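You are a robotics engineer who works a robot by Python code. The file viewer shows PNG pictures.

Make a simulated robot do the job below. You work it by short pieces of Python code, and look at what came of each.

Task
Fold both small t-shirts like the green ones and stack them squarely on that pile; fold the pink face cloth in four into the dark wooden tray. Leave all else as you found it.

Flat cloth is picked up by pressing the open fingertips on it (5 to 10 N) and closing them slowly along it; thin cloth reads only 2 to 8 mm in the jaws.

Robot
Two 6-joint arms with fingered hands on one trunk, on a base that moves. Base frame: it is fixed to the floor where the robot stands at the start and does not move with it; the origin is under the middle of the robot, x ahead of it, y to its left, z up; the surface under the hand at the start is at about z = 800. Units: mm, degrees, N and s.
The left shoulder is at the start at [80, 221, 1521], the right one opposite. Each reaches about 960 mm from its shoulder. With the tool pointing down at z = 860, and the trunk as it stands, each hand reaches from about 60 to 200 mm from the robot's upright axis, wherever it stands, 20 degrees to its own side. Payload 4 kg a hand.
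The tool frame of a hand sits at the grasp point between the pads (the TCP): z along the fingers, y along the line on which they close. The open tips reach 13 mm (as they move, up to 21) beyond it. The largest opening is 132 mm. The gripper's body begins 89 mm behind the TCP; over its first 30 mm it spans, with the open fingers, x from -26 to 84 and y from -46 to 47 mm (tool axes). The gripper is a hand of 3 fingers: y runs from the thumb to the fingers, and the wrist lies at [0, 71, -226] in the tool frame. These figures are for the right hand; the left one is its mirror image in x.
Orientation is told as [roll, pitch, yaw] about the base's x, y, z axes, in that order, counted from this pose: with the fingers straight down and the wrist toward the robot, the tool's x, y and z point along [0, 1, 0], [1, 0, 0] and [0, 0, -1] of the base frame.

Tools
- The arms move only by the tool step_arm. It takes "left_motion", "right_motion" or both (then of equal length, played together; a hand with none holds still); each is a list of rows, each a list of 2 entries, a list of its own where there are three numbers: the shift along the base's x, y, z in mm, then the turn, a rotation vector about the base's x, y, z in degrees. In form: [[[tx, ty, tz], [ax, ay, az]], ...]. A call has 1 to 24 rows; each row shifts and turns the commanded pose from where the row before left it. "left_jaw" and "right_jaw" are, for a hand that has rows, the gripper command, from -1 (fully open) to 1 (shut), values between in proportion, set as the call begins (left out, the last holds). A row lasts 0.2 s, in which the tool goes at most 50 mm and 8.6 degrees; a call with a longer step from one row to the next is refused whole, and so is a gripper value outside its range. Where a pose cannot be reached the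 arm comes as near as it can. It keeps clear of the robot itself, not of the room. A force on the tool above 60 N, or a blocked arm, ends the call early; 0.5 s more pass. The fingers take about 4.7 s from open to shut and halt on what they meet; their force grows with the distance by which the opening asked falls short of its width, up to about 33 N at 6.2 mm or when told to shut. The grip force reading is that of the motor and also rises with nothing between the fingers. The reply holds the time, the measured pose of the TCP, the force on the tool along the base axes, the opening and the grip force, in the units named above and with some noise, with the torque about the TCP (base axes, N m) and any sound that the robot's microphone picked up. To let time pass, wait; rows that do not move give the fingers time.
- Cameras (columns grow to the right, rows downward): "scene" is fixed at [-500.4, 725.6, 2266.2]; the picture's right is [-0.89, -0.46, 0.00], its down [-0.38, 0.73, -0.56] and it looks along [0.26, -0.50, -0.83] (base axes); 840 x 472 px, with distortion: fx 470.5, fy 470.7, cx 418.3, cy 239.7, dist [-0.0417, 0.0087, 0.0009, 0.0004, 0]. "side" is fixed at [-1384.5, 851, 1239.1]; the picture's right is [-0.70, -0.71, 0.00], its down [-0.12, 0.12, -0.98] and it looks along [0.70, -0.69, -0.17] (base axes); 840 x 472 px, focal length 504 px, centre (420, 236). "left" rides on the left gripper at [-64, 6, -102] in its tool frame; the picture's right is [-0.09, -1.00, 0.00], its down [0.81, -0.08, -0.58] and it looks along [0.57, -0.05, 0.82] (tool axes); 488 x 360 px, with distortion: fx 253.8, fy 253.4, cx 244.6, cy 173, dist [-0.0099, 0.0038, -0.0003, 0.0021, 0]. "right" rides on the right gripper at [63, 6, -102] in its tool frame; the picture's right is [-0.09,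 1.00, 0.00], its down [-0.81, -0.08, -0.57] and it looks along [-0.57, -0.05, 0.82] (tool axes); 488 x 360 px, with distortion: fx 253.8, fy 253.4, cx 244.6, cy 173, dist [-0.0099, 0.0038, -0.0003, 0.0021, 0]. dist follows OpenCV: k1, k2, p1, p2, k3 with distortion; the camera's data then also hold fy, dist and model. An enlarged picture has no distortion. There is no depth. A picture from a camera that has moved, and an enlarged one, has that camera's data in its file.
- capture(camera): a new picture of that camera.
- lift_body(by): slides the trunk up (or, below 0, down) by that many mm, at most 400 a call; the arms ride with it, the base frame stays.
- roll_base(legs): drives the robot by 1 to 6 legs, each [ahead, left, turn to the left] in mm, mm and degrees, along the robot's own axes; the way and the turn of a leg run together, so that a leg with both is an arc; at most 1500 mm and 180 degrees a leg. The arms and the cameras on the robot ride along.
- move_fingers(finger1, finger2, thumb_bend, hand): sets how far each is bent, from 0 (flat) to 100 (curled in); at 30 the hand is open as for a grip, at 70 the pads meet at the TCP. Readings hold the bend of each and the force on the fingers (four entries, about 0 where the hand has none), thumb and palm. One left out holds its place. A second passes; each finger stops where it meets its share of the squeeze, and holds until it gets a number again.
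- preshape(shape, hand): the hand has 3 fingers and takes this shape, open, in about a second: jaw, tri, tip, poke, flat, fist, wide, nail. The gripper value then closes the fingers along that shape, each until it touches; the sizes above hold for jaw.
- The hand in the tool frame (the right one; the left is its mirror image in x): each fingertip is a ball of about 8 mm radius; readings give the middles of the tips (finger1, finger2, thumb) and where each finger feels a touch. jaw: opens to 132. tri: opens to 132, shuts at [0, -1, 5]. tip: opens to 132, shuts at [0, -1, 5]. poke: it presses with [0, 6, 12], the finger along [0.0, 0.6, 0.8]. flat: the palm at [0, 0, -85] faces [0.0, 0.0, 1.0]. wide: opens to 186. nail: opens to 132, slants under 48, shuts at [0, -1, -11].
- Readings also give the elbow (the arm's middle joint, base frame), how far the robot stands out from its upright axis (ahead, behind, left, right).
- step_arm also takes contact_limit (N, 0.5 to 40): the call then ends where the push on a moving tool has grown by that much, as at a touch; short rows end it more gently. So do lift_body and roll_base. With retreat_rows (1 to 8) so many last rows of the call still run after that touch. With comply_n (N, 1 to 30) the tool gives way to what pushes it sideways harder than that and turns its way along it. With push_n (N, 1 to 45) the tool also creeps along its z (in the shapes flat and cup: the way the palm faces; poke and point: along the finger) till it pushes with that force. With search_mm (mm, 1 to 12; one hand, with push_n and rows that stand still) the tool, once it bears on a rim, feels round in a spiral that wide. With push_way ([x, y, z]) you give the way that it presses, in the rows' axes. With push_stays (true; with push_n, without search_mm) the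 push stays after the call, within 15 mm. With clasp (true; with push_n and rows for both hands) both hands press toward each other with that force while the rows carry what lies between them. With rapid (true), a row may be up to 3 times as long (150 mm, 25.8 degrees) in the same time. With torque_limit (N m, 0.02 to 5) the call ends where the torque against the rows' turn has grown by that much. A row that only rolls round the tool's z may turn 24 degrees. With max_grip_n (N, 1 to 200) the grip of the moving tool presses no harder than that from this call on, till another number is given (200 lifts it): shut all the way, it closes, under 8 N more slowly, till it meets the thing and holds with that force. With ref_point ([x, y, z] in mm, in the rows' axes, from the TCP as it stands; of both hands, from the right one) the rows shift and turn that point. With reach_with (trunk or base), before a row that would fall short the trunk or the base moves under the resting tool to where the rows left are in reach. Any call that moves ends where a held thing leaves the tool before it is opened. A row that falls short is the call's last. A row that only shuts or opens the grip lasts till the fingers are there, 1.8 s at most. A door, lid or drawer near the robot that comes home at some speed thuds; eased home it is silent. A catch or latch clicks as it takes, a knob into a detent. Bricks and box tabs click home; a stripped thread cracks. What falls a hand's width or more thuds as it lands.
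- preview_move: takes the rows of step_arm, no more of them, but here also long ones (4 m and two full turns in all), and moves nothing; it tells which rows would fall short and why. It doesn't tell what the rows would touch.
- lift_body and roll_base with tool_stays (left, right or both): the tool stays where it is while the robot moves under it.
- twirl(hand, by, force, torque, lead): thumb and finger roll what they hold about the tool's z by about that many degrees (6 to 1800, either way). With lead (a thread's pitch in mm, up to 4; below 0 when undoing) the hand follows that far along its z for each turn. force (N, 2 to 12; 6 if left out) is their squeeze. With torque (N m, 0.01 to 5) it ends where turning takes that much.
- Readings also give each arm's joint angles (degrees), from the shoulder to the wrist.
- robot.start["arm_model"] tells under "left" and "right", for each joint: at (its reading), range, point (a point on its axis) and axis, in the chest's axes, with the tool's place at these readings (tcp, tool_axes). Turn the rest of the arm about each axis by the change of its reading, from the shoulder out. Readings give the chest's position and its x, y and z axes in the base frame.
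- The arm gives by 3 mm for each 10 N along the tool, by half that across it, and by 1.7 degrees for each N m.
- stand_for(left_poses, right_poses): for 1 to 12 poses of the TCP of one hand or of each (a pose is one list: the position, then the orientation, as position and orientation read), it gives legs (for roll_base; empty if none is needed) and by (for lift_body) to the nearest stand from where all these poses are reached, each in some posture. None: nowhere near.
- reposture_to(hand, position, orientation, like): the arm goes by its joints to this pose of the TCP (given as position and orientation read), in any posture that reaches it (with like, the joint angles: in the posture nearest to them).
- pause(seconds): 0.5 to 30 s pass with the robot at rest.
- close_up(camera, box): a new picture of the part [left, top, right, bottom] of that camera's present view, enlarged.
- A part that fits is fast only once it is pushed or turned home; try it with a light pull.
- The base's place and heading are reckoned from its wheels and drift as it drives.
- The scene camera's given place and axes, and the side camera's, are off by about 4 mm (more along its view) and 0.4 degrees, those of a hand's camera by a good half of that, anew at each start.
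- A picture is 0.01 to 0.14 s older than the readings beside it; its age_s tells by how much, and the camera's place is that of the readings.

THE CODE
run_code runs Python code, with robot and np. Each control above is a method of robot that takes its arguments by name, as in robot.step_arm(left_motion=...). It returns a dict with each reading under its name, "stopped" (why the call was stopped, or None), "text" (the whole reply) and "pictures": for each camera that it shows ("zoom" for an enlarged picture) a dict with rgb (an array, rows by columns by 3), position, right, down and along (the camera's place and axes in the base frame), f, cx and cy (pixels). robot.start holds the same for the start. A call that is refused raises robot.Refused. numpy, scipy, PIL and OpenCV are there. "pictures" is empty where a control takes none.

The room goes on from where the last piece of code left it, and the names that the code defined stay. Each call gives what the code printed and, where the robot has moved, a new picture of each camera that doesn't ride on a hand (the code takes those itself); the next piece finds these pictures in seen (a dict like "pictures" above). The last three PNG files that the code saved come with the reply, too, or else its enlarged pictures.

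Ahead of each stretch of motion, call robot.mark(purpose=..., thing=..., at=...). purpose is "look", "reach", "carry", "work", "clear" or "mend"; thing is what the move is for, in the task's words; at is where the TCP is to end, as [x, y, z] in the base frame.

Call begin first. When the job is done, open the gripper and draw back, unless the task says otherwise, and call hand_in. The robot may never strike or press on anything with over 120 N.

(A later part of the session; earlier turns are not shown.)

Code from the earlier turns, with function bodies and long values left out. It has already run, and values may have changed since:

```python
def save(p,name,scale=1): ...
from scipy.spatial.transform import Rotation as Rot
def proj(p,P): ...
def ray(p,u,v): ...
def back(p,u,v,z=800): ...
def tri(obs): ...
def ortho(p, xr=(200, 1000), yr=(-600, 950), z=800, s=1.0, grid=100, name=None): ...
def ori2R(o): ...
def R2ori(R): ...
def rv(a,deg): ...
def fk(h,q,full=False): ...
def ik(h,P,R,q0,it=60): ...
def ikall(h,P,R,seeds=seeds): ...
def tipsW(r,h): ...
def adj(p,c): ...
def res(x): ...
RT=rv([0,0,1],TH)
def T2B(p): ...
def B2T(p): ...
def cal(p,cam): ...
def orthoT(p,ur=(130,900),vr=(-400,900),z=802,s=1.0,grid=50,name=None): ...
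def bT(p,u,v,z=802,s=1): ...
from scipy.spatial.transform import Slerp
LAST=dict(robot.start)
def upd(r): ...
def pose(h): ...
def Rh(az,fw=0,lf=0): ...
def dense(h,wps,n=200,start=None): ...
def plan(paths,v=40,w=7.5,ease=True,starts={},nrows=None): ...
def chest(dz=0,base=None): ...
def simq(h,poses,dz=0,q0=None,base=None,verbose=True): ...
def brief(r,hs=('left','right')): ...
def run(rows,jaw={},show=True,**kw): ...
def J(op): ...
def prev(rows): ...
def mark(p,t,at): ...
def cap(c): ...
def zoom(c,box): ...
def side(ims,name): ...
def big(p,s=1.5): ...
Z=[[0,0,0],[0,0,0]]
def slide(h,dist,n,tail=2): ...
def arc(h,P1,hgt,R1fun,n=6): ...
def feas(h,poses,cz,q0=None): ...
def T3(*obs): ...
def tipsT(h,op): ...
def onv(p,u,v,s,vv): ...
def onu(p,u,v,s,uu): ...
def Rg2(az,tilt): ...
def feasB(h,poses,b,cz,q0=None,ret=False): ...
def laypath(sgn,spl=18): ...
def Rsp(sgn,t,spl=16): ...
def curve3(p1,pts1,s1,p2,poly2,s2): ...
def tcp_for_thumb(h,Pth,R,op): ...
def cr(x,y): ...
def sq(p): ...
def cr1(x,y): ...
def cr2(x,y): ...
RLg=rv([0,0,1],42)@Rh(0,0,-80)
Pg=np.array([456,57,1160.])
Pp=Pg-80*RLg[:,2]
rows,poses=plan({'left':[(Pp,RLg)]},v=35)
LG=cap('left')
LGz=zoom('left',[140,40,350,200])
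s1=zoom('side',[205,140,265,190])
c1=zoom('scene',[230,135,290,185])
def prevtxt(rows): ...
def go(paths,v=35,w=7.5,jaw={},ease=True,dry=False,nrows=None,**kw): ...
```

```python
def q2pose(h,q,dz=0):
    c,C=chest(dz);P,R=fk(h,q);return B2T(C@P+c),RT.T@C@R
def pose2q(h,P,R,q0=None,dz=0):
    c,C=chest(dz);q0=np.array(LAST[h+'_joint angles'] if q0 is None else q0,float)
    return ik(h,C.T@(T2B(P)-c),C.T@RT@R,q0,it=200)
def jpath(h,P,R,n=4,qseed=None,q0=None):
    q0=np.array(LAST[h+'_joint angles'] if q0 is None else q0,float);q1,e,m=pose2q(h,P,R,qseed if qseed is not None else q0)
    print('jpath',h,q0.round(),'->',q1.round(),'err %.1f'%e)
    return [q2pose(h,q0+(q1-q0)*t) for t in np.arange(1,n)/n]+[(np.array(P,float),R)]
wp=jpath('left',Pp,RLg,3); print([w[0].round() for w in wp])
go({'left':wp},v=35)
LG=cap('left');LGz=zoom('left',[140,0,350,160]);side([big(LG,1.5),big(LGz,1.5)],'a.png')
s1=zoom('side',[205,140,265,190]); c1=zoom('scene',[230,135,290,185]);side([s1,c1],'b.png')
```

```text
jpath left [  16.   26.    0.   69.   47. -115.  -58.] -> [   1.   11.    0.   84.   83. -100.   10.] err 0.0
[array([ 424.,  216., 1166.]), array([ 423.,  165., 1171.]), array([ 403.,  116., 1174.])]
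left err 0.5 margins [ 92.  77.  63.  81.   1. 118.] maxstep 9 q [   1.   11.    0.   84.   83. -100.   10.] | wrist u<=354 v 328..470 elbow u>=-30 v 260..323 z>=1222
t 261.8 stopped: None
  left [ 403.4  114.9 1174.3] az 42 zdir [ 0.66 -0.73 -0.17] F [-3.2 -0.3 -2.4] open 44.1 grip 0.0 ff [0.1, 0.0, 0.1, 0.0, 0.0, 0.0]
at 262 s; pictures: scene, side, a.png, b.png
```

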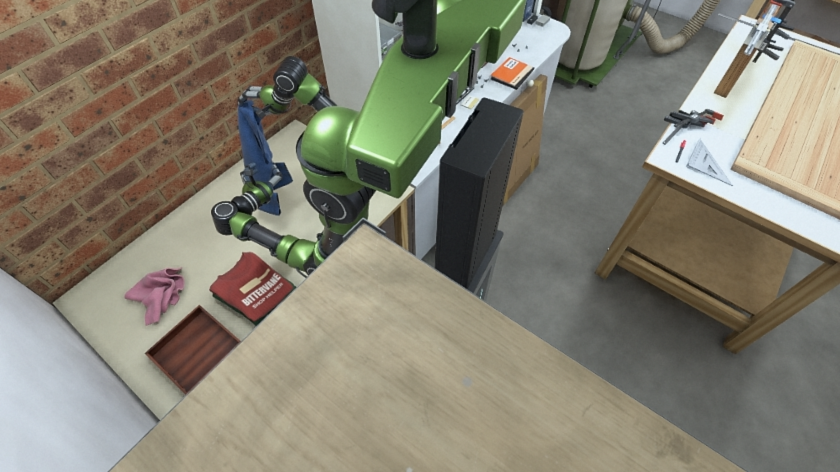

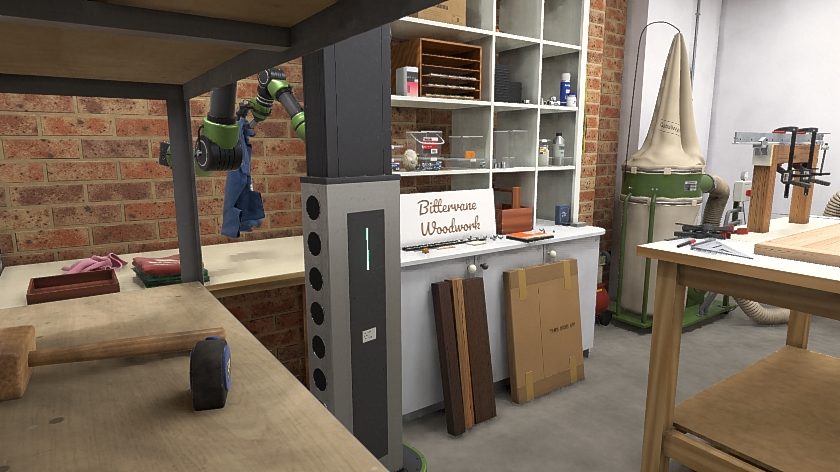

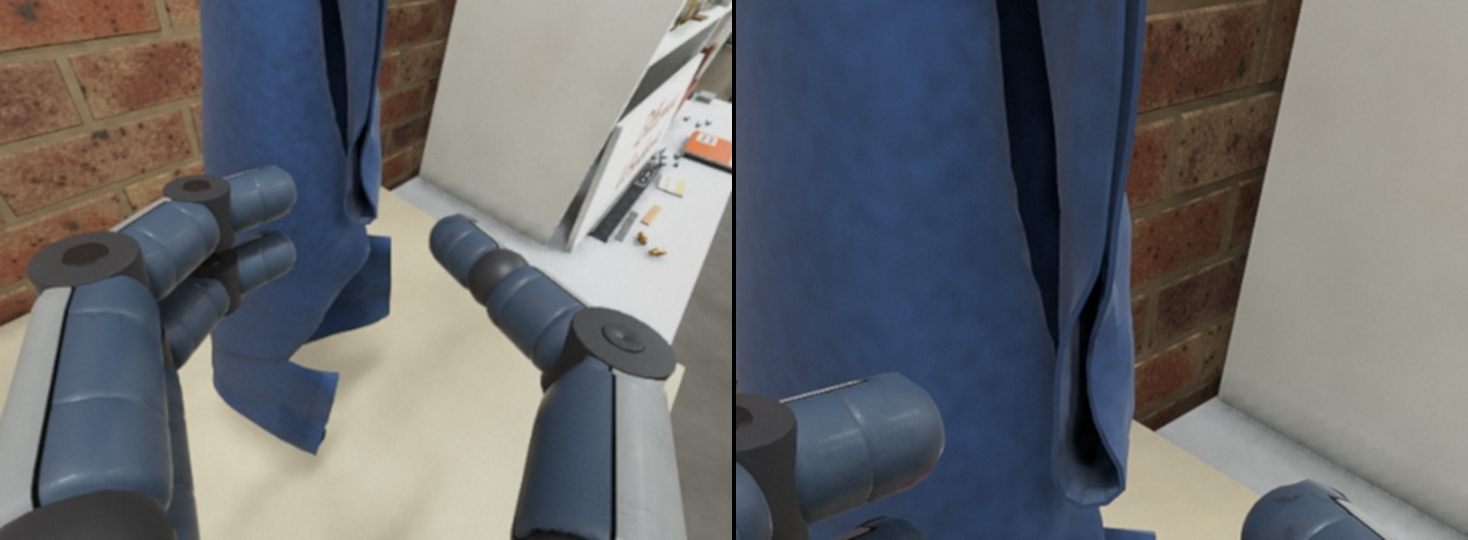

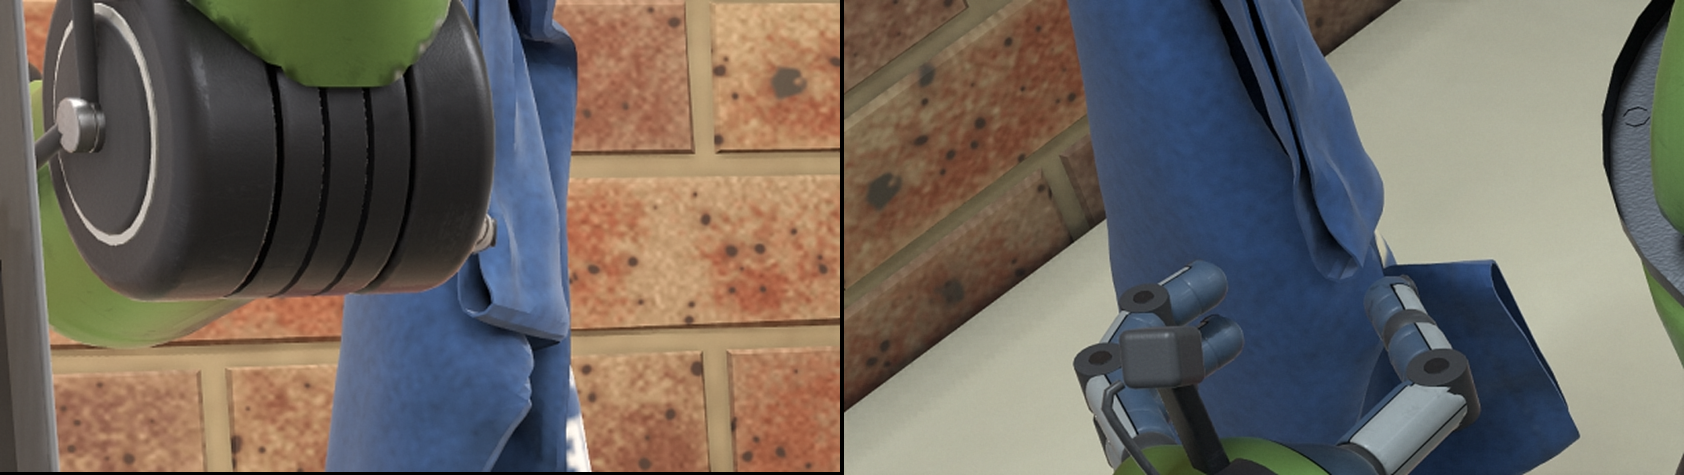

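```python
PL,RL=pose('left')
def tl(X): return (RL.T@(np.array(X)-PL)).round(1)
X,e=T3((LGz,1088-736,502,1.5),(c1,1342-844,277,1));print('B',X,e,tl(X))
X,e=T3((LGz,1122-736,485,1.5),(c1,1360-844,262,1));print('B2',X,e,tl(X))
X,e=T3((LGz,1057-736,345,1.5),(c1,1290-844,158,1));print('gap end',X,e,tl(X))
o=curve3(LGz,[(1015-736,190),(1000-736,60)],1.5,c1,[(1290-844,158),(1258-844,108),(1240-844,60),(1215-844,0)],1);print([tl(x) for x in o])
o=curve3(LGz,[(1088-736,390),(1100-736,280),(1110-736,150)],1.5,c1,[(1360-844,262),(1320-844,210),(1300-844,140),(1270-844,60)],1);print([tl(x) for x in o])
X,e=T3((LG,368,255,1.5),(c1,1395-844,310,1));print('kink',X,e,tl(X))
```

```text
B [ 438.7   78.6 1139.2] [[-0.9, -3.3], [1.2, 3.1]] [25.9  1.8 55.9]
B2 [ 435.9   71.5 1142.2] [[-1.2, -4.3], [1.7, 3.9]] [22.3 -5.  58.7]
gap end [ 473.    59.9 1158. ] [[-10.6, -13.0], [13.1, 10.6]] [ 1.  14.8 89. ]
(279, 190) -> [ 475.6   66.2 1188.3] [417. 112.] err 0.7
(264, 60) -> [ 485.1   61.7 1208.4] [392.  50.] err 0.9
[array([-28.3,  21. ,  80.9]), array([-49.8,  25. ,  87. ])]
(352, 390) -> [ 446.8   72.  1159. ] [483. 219.] err 0.9
(364, 280) -> [ 446.6   71.9 1182.8] [464. 169.] err 2.6
(374, 150) -> [ 447.7   70.6 1204.6] [448. 120.] err 1.1
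[array([ 4.6,  3.4, 62.7]), array([-18.8,   3.3,  58.5]), array([-40.6,   3.2,  56.4])]
kink [ 445.9   60.3 1101.7] [[-0.0, -1.9], [0.6, 4.8]] [59.6 -5.2 80.5]
at 262 s; pictures: none, as the robot has not moved
```

```python
Pg=PL+RL@np.array([4,2,76.])
mark('reach','blue t-shirt',Pg)
go({'left':[(Pg,RL)]},v=16,jaw={'left':J(34)})
a=cap('left')
mark('work','blue t-shirt',Pg)
run({'left':[Z]},jaw={'left':1})
b=cap('left');side([big(a),big(b)],'a.png')
save(zoom('scene',[230,135,290,185]),'b.png')
```

```text
left err 0.4 margins [101.  78.  64.  81.  16. 163.] maxstep 3 q [ -6.  19.   0.  70.  82. -92.   5.] | wrist u<=357 v 273..321 elbow u>=-26 v 249..259 z>=1224
t 263.9 stopped: None
  left [ 454.6   61.3 1157.2] az 42 zdir [ 0.66 -0.73 -0.17] F [-3.1  0.4 -2.4] open 34.0 grip 0.2 ff [0.0, 0.1, 0.0, 0.0, 0.1, 0.0]
t 266.7 stopped: None
  left [ 454.2   61.7 1157.4] az 42 zdir [ 0.66 -0.73 -0.17] F [-3.1  0.3 -2.3] open 0.0 grip 33.6 ff [0.0, 0.0, 0.0, 0.1, 0.0, 0.1]
at 267 s; pictures: scene, side, a.png, b.png
```

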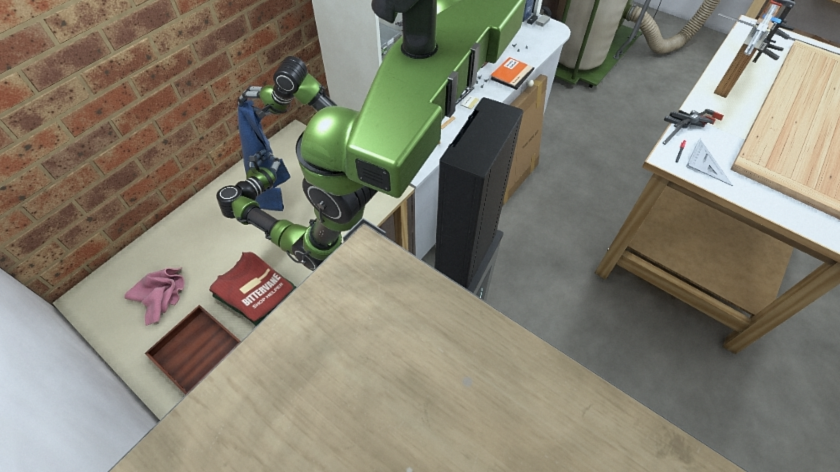

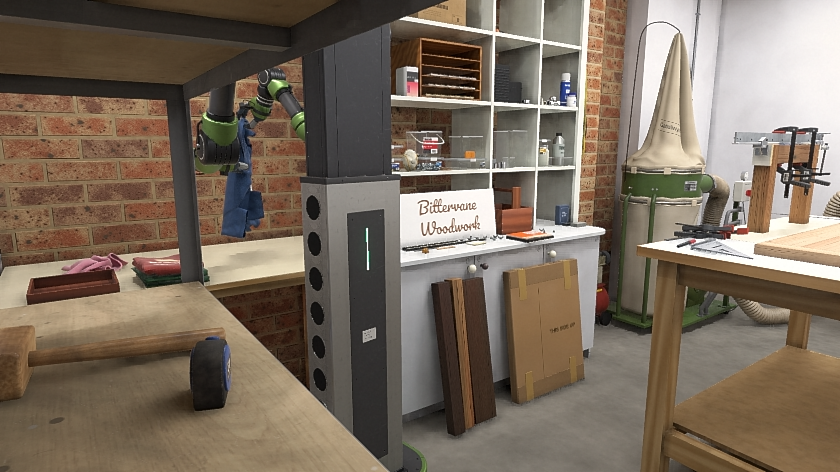

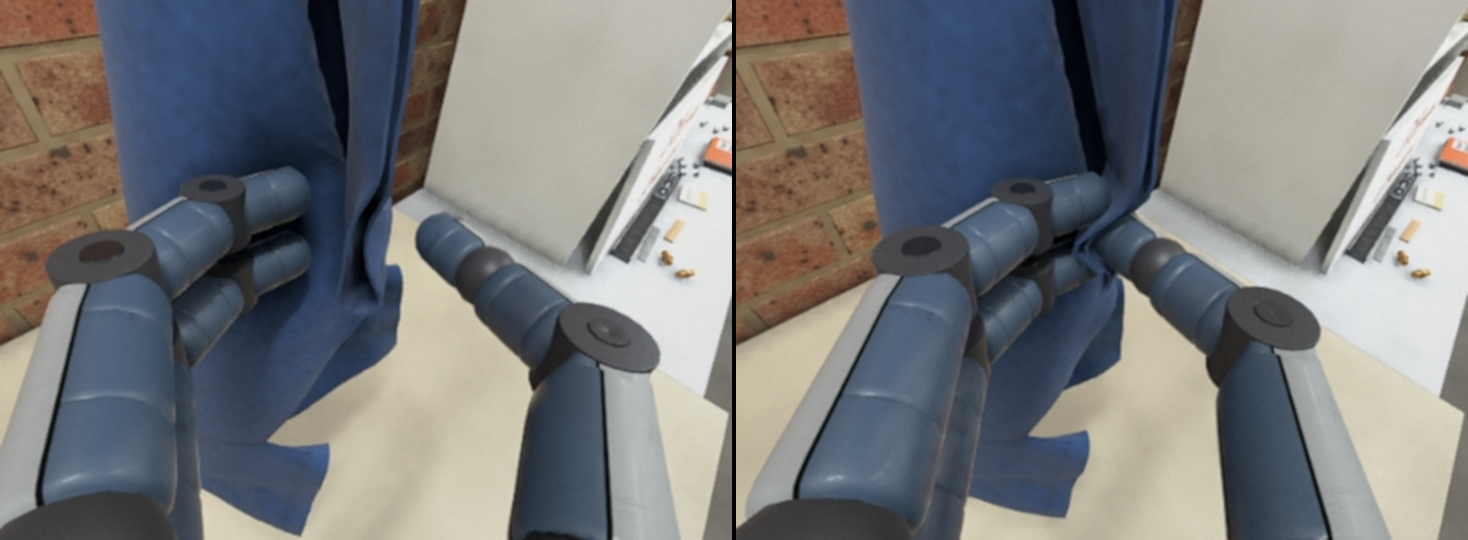

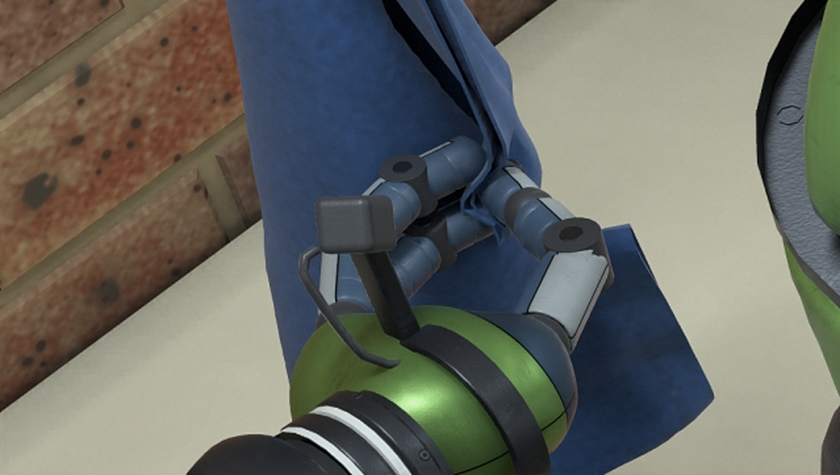

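```python
def mirL(yw,lf): return rv([0,0,1],yw)@Rh(0,0,-lf)
def mirR(yw,lf): return rv([0,0,1],-yw)@Rh(0,0,lf)
b=(*B2T([*LAST['robot x, y, heading'][:2],0])[:2],LAST['robot x, y, heading'][2]+10);print(b)
for P in ((470,40,1160),(470,40,1020),(430,60,1020)):
  for lf in (50,65,80):
    o=[]
    for yw in (10,25,40):
        m,info=feasB('right',[(P,mirR(yw,lf))],b,1583,ret=True); o.append(None if m is None else (round(m),info[0].astype(int).tolist()))
    print(P,lf,o)
for P in ((520,70,1335),(560,70,1335),(500,140,1290)):
    o=[]
    for t in (55,65,75):
        m,info=feasB('left',[(P,Rg2(-10,t))],b,1583,ret=True); o.append(None if m is None else (round(m),info[0].astype(int).tolist()))
    print(P,o)
```

```text
(np.float64(-179.13148137165314), np.float64(4.665016784222865), 10.3)
(470, 40, 1160) 50 [None, (3, [5, 23, 0, 82, 64, -112, 34]), (16, [3, 16, 0, 92, 62, -99, 44])]
(470, 40, 1160) 65 [None, (8, [8, 20, 0, 78, 73, -107, 20]), (23, [6, 11, 0, 90, 71, -92, 28])]
(470, 40, 1160) 80 [None, (11, [9, 19, 0, 70, 82, -104, 4]), (27, [7, 9, 0, 84, 82, -88, 10])]
(470, 40, 1020) 50 [(8, [5, 38, 0, 34, 50, -106, -5]), (15, [5, 25, 0, 56, 58, -100, 12]), (27, [3, 16, 0, 69, 61, -88, 24])]
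(470, 40, 1020) 65 [None, (18, [8, 25, 0, 46, 67, -97, -6]), (31, [6, 14, 0, 63, 72, -84, 5])]
(470, 40, 1020) 80 [None, None, (23, [7, 17, 0, 49, 84, -85, -18])]
(430, 60, 1020) 50 [(6, [2, 27, 0, 52, 53, -109, 3]), (16, [2, 17, 0, 67, 59, -99, 16]), (29, [0, 9, 0, 77, 61, -86, 27])]
(430, 60, 1020) 65 [(8, [5, 30, 0, 37, 61, -107, -15]), (18, [5, 17, 0, 59, 68, -97, -1]), (33, [3, 7, 0, 72, 72, -82, 8])]
(430, 60, 1020) 80 [None, (15, [7, 21, 0, 41, 78, -97, -22]), (33, [4, 9, 0, 59, 85, -82, -14])]
(520, 70, 1335) [None, (6, [-26, 32, 0, 102, -2, -109, 4]), (18, [-26, 26, 0, 105, -3, -97, 4])]
(560, 70, 1335) [(1, [-25, 43, 0, 86, -1, -114, 4]), (10, [-25, 37, 0, 93, -2, -105, 4]), (22, [-25, 31, 0, 97, -3, -93, 4])]
(500, 140, 1290) [None, (9, [-18, 24, 0, 107, 1, -106, -2]), (22, [-18, 18, 0, 110, 1, -93, -2])]
at 267 s; pictures: none, as the robot has not moved
```

```python
def slerpR(Ra,Rb,t): return Slerp([0,1],Rot.from_matrix([Ra,Rb]))(t).as_matrix()
RLt=Rg2(-10,70);RRl=mirR(36,72);RR0=pose('right')[1]
paths={'left':[((480,125,1220),slerpR(RLg,RLt,.4)),((520,140,1305),slerpR(RLg,RLt,.9)),((530,98,1335),RLt),((530,65,1335),RLt)],
 'right':[((515,-5,1335),RR0),((520,-38,1295),slerpR(RR0,RRl,.15)),((508,-25,1212),slerpR(RR0,RRl,.6)),((488,35,1165),RRl)]}
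rows,poses=plan(paths,v=28,w=7)
print([round(np.linalg.norm(a[0]-b[0])) for a,b in zip(poses['left'],poses['right'])])
mark('work','blue t-shirt',(530,65,1335))
go(paths,v=28,w=7)
RG=cap('right');LG=cap('left');side([big(LG,1.5),big(RG,1.5)],'a.png')
s1=zoom('side',[190,105,310,255]); c1=zoom('scene',[200,80,320,225]);save(s1,'b.png',1.5);save(c1,'c.png',1.5)
```

```text
[182, 177, 176, 176, 177, 176, 174, 173, 173, 174, 176, 178, 177, 175, 173, 173, 175, 175, 175, 174, 174, 176, 178]
left err 0.3 margins [ 81.  84.  43.  85.  12. 163.] maxstep 7 q [ -26.   30.    0.  101.   -3. -102.    5.] | wrist u<=357 v 97..295 elbow u>=15 v 176..256 z>=1239
right err 0.4 margins [ 93.  81.  28.  87.   5. 154.] maxstep 7 q [  8.  15.   0.  82.  77. -95.  18.] | wrist u<=419 v -198..-25 elbow u>=75 v -197..-127 z>=1231
t 273.5 stopped: None
  left [ 529.5   65.3 1334.8] az -10 zdir [ 0.92 -0.16 -0.35] F [-1.7 -0.1 -2.6] open 0.0 grip 33.4 ff [0.0, 0.0, 0.1, 0.0, 0.0, 0.1]
  right [ 488.2   35.5 1165.6] az -36 zdir [ 0.56  0.77 -0.31] F [ 0.7 -1.3 -0.7] open 0.0 grip 33.1 ff [0.0, 0.0, 0.1, 0.0, 0.0, 0.1]
at 274 s; pictures: scene, side, a.png, b.png, c.png
```

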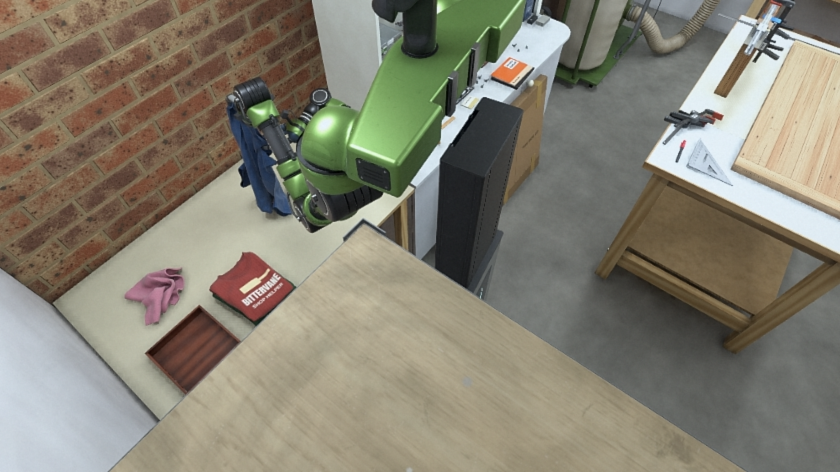

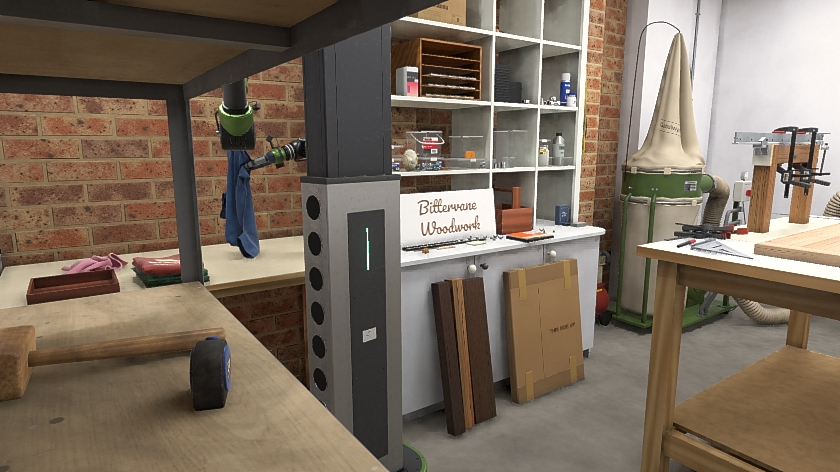

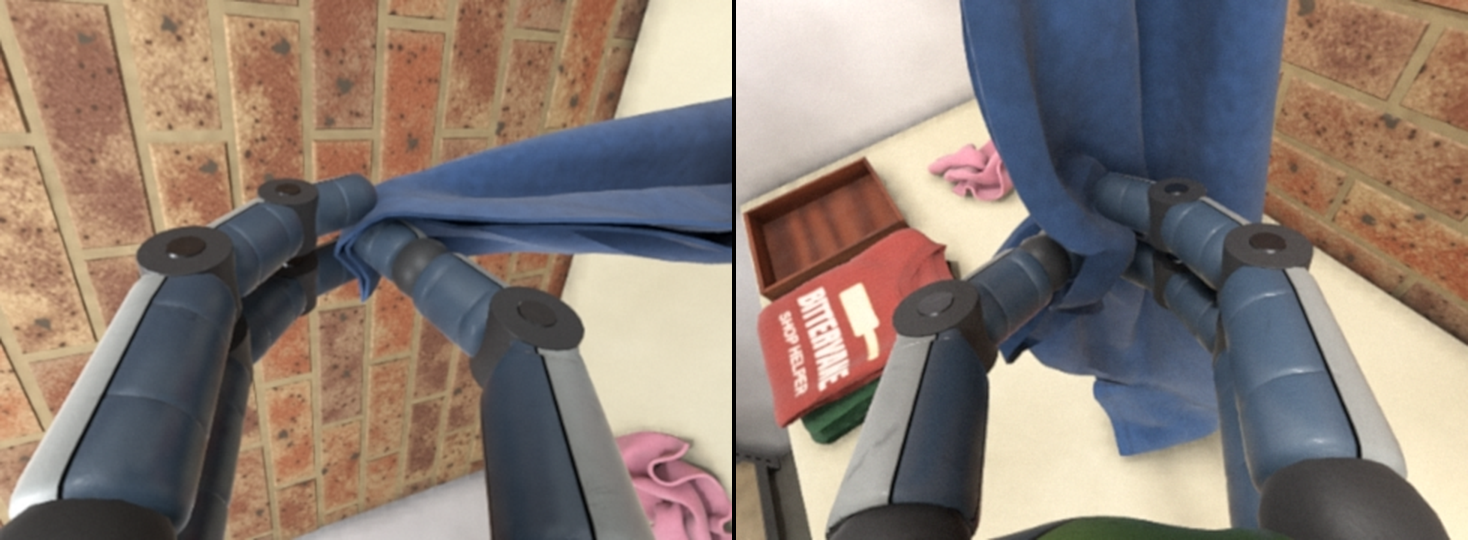

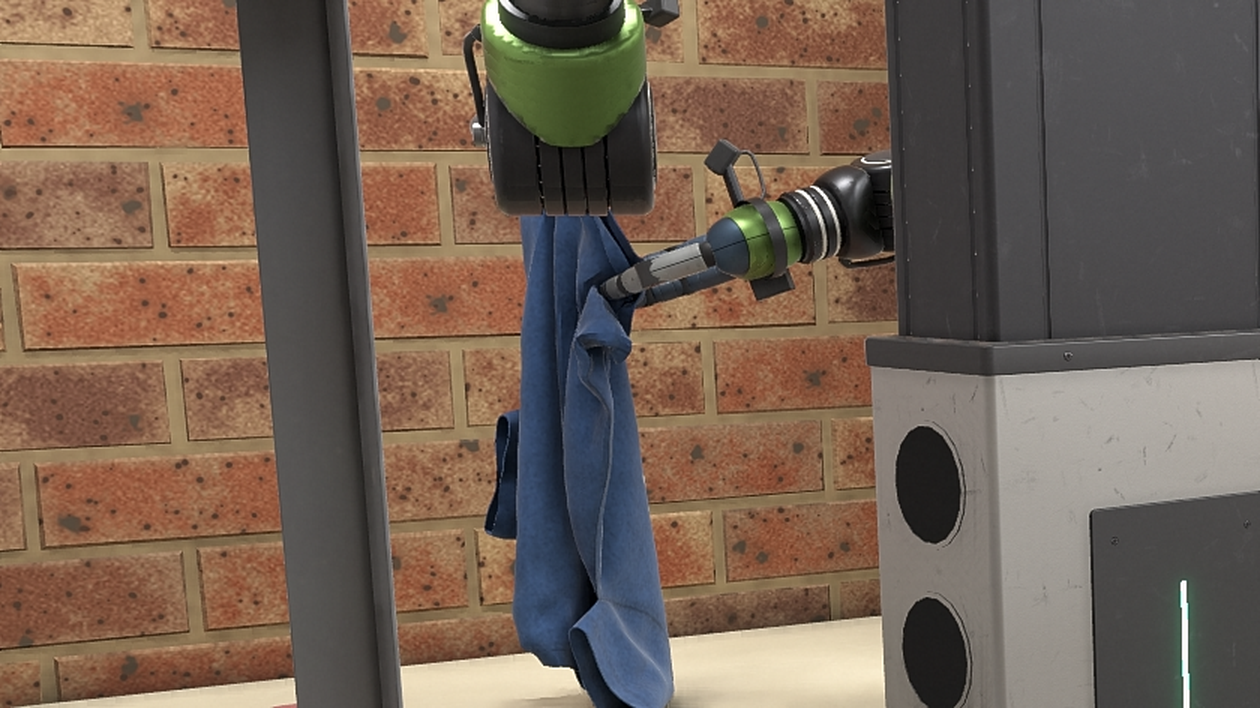

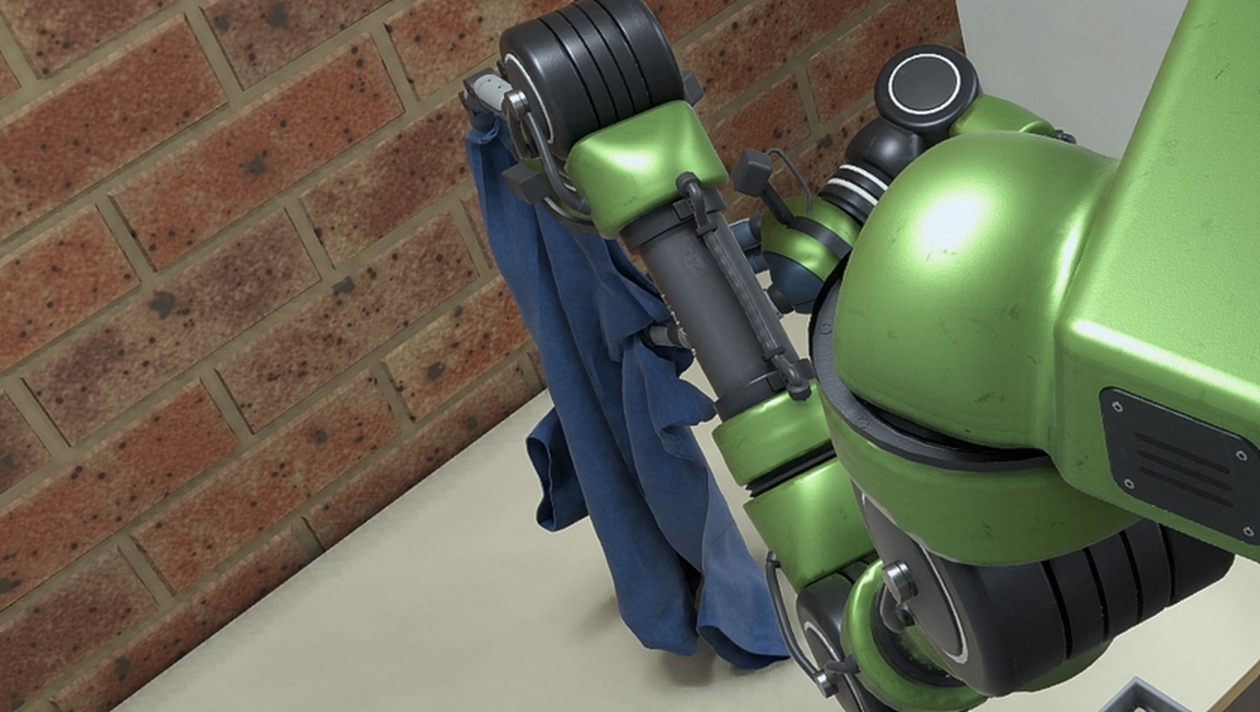

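```python
PR,RR=pose('right')
mark('clear','blue t-shirt',PR-RR[:,2]*75+[0,0,-110])
run({'right':[Z]},jaw={'right':J(40)})
go({'right':[(PR-RR[:,2]*55+[0,0,-25],RR),(PR-RR[:,2]*80+[0,0,-130],RR)]},v=25)
r=upd(robot.pause(seconds=1.0))
RG=cap('right');RGz=zoom('right',[120,0,380,200]);side([big(RG,1.7),big(RGz,1.7)],'a.png')
s1=zoom('side',[210,145,290,245]); c1=zoom('scene',[215,120,305,220]);save(s1,'b.png',1.5);save(c1,'c.png',1.5)
```

```text
t 275.5 stopped: None
  right [ 487.8   35.7 1165.6] az -36 zdir [ 0.56  0.77 -0.31] F [ 0.6 -1.3 -1. ] open 42.1 grip 0.1 ff [0.0, 0.0, 0.0, 0.1, 0.1, 0.1]
right err 0.4 margins [ 91.  75.  60.  87.  14. 154.] maxstep 6 q [ 16.  10.   0.  71.  74. -99.   0.] | wrist u<=410 v -240..-190 elbow u>=36 v -207..-195 z>=1219
t 277.8 stopped: None
  right [ 443.6  -26.3 1060.3] az -36 zdir [ 0.56  0.77 -0.31] F [ 0.8 -0.6 -0.6] open 41.4 grip 0.0 ff [0.0, 0.0, 0.0, 0.0, 0.1, 0.0]
at 279 s; pictures: scene, side, a.png, b.png, c.png
```

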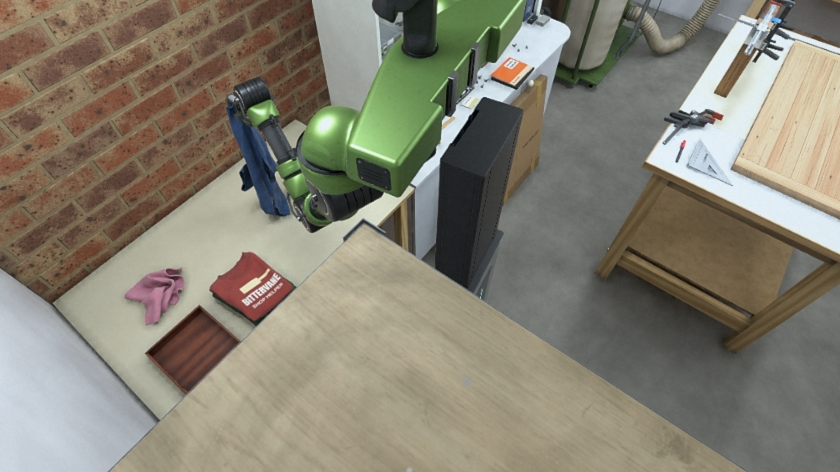

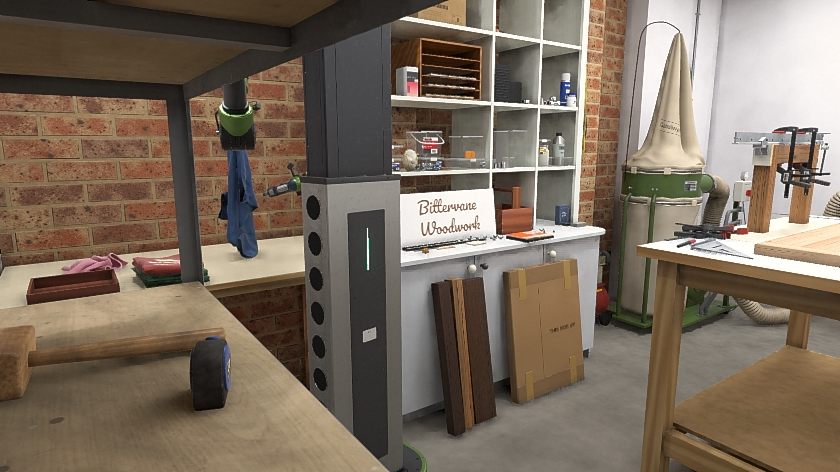

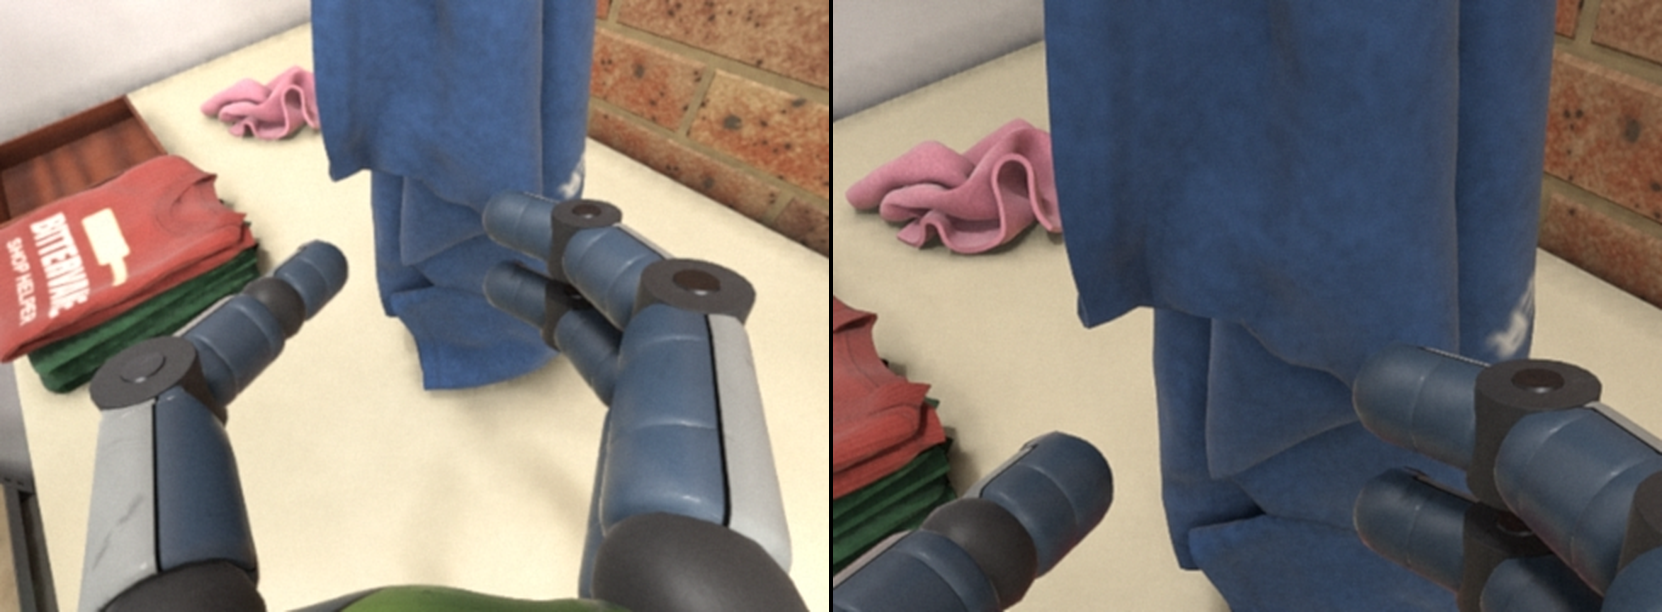

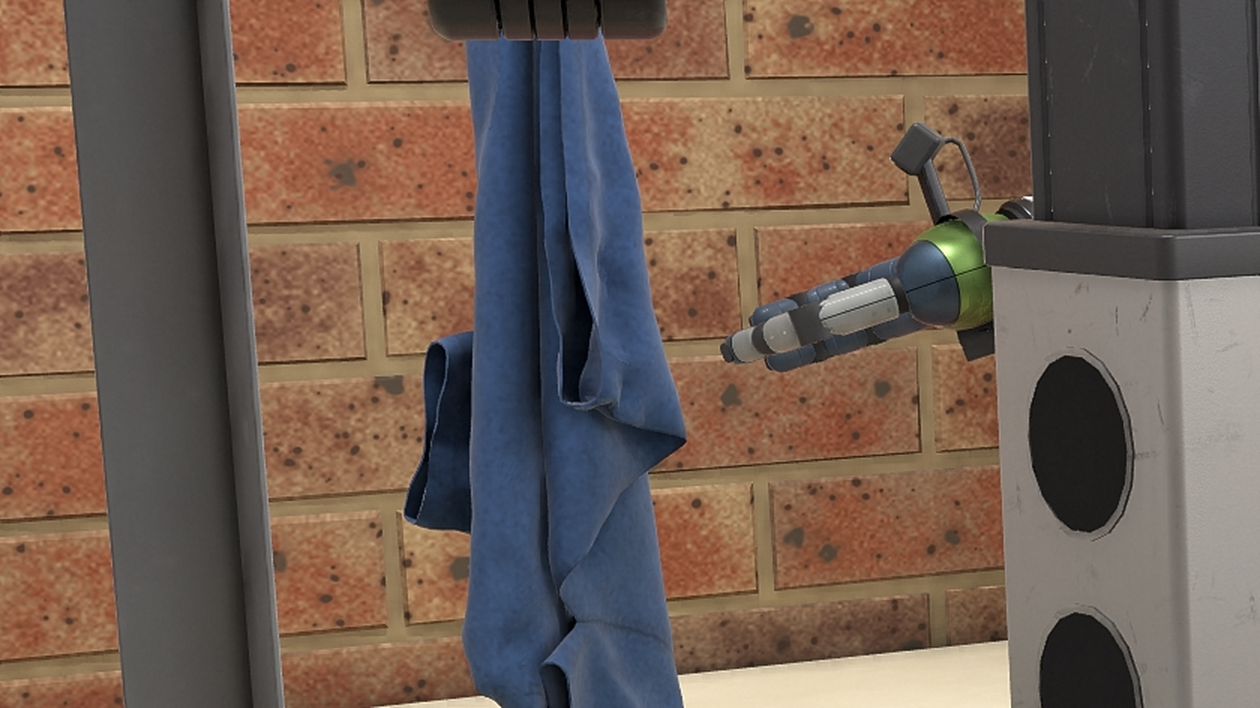

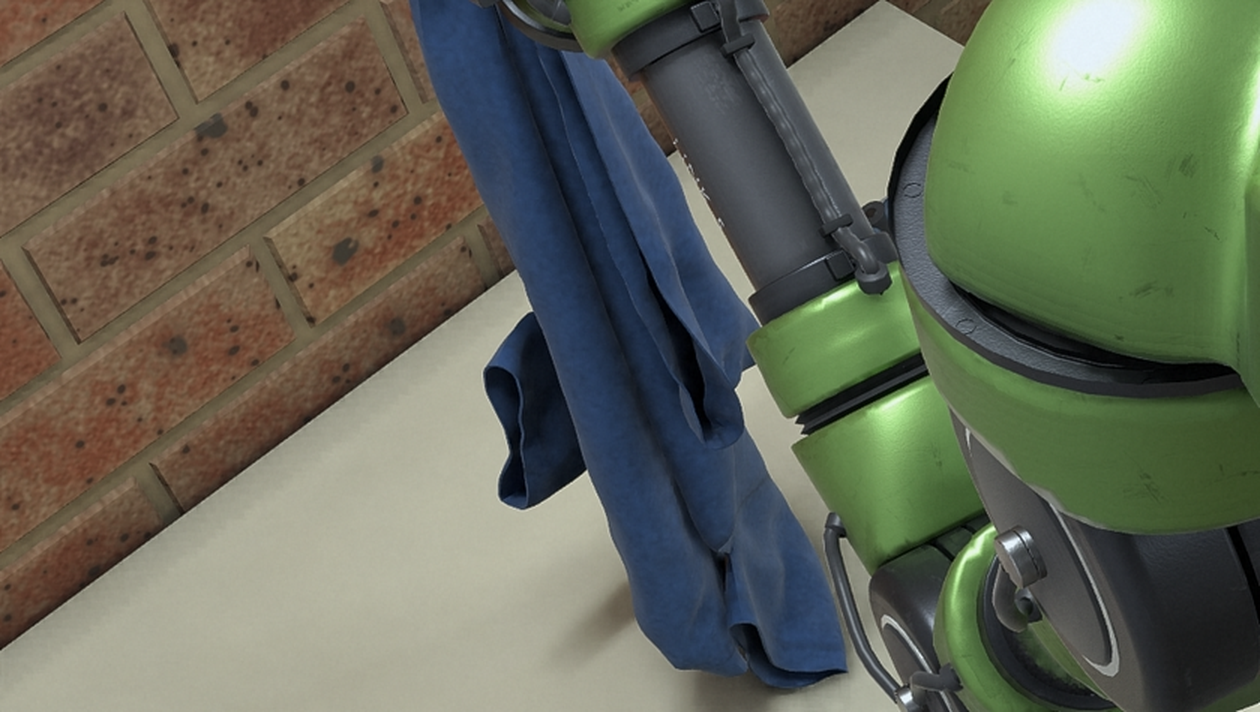

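```python
print('A',T3((s1,580,405,1.5),(c1,722,445,1.5),(RGz,1087-833,326,1.7)))
print('A',T3((s1,580,405,1.5),(c1,722,445,1.5)))
print('seam1',T3((s1,612,402,1.5),(RGz,1145-833,305,1.7)))
print('seam end',T3((s1,686,440,1.5),(RG,545,215,1.7)))
curve3(s1,[(585,380),(590,320),(572,250),(565,150)],1.5,c1,[(703,430),(703,380),(690,340),(650,280),(610,180),(570,70)],1.5)
curve3(s1,[(560,380),(560,320),(548,250),(542,150)],1.5,c1,[(703,440),(685,415),(672,360),(630,290),(590,190),(550,90)],1.5)
for P in ((465,60,1040),):
  for lf in (55,70,80):
    o=[]
    for yw in (60,75,90,105):
        m,info=feasB('right',[(P,mirR(yw,lf))],b,1583,ret=True); o.append(None if m is None else (round(m),info[0].astype(int).tolist()))
    print(P,lf,o)
o=[]
for az in (10,25,40):
    m,info=feasB('left',[((530,65,1335),Rg2(az,72))],b,1583,ret=True); o.append(None if m is None else (round(m),info[0].astype(int).tolist(),info[1].tolist()))
print(o)
```

```text
A (array([ 464.2,   71.4, 1026.5]), [[-0.6, 2.3], [3.5, 0.4], [0.7, -7.6]])
A (array([ 465.5,   71.9, 1027.8]), [[-1.8, 0.6], [1.4, -1.0]])
seam1 (array([ 472.4,   53.5, 1030.5]), [[-2.7, -3.0], [1.9, 7.6]])
seam end (array([ 533. ,   -1.9, 1000.2]), [[-4.3, -3.3], [1.2, 5.4]])
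(585, 380) -> [ 489.5   60.6 1039.1] [703. 392.] err 0.4
(590, 320) -> [ 499.8   53.  1070.9] [683. 330.] err 0.4
(572, 250) -> [ 489.4   63.2 1110.3] [660. 295.] err 0.4
(565, 150) -> [ 497.1   61.6 1164. ] [620. 205.] err 0.5
(560, 380) -> [ 487.    74.8 1040.1] [684. 410.] err 0.5
(560, 320) -> [ 481.4   74.3 1073.2] [674. 369.] err 0.8
(548, 250) -> [ 481.    78.1 1111.3] [648. 319.] err 0.4
(542, 150) -> [ 493.6   74.7 1164.4] [603. 223.] err 0.4
(465, 60, 1040) 55 [(51, [-4, 5, 0, 84, 61, -64, 37]), (34, [-11, 2, 0, 88, 53, -46, 52]), (18, [-19, 1, 0, 88, 31, -30, 80]), (14, [-26, 4, 0, 85, -11, -26, 127])]
(465, 60, 1040) 70 [(45, [-3, 3, 0, 78, 78, -57, 12]), (23, [-12, -1, 0, 82, 76, -35, 19]), (0, [-21, -1, 0, 82, 58, -12, 43]), (1, [-29, 3, 0, 78, -63, -13, 169])]
(465, 60, 1040) 80 [(44, [-3, 3, 0, 70, 92, -56, -8]), (22, [-12, -1, 0, 75, 100, -34, -10]), (0, [-22, 0, 0, 74, 133, -12, -38]), (5, [-30, 4, 0, 69, -119, -17, -141])]
[(14, [-33, 32, 0, 97, -17, -101, 26], [74.0, 146.0, 1286.0]), (12, [-37, 36, 0, 89, -25, -103, 41], [88.0, 121.0, 1305.0]), (10, [-40, 43, 0, 77, -31, -105, 57], [108.0, 97.0, 1335.0])]
at 279 s; pictures: none, as the robot has not moved
```

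```python
RRg=mirR(66,68)
paths={'left':[((535,75,1355),Rg2(38,76))],'right':[((410,-5,1100),RRg)]}
mark('reach','blue t-shirt',(505,35,1070))
go(paths,v=25,w=6,jaw={'right':J(44)})
r=upd(robot.pause(seconds=1.5))
RG=cap('right');RGz=zoom('right',[120,0,380,200]);side([big(RG,1.7),big(RGz,1.7)],'a.png')
s1=zoom('side',[210,145,290,245]); c1=zoom('scene',[215,120,305,220]);save(s1,'b.png',1.5);save(c1,'c.png',1.5)
```

```text
left err 0.4 margins [ 68.  82.  45. 130.  11. 119.] maxstep 6 q [ -39.   42.    0.   81.  -34. -104.   53.] | wrist u<=375 v -49..89 elbow u>=74 v 101..172 z>=1279
right err 0.4 margins [ 92.  55.  44.  89.  18. 145.] maxstep 5 q [  2. -11.   0. 103.  69. -61.  27.] | wrist u<=366 v -237..-154 elbow u>=-92 v -206..-197 z>=1206
t 281.5 stopped: None
  left [ 535.3   75.2 1354.7] az 37 zdir [ 0.76  0.6  -0.24] F [-2.1 -0.5 -1. ] open 0.0 grip 32.9 ff [0.0, 0.1, 0.1, 0.0, 0.0, 0.0]
  right [ 410.2   -5.7 1100.1] az -66 zdir [ 0.85  0.38 -0.38] F [ 0.4 -0.4 -0.3] open 44.9 grip 0.0 ff [0.1, 0.0, 0.0, 0.0, 0.0, 0.1]
at 283 s; pictures: scene, side, a.png, b.png, c.png
```

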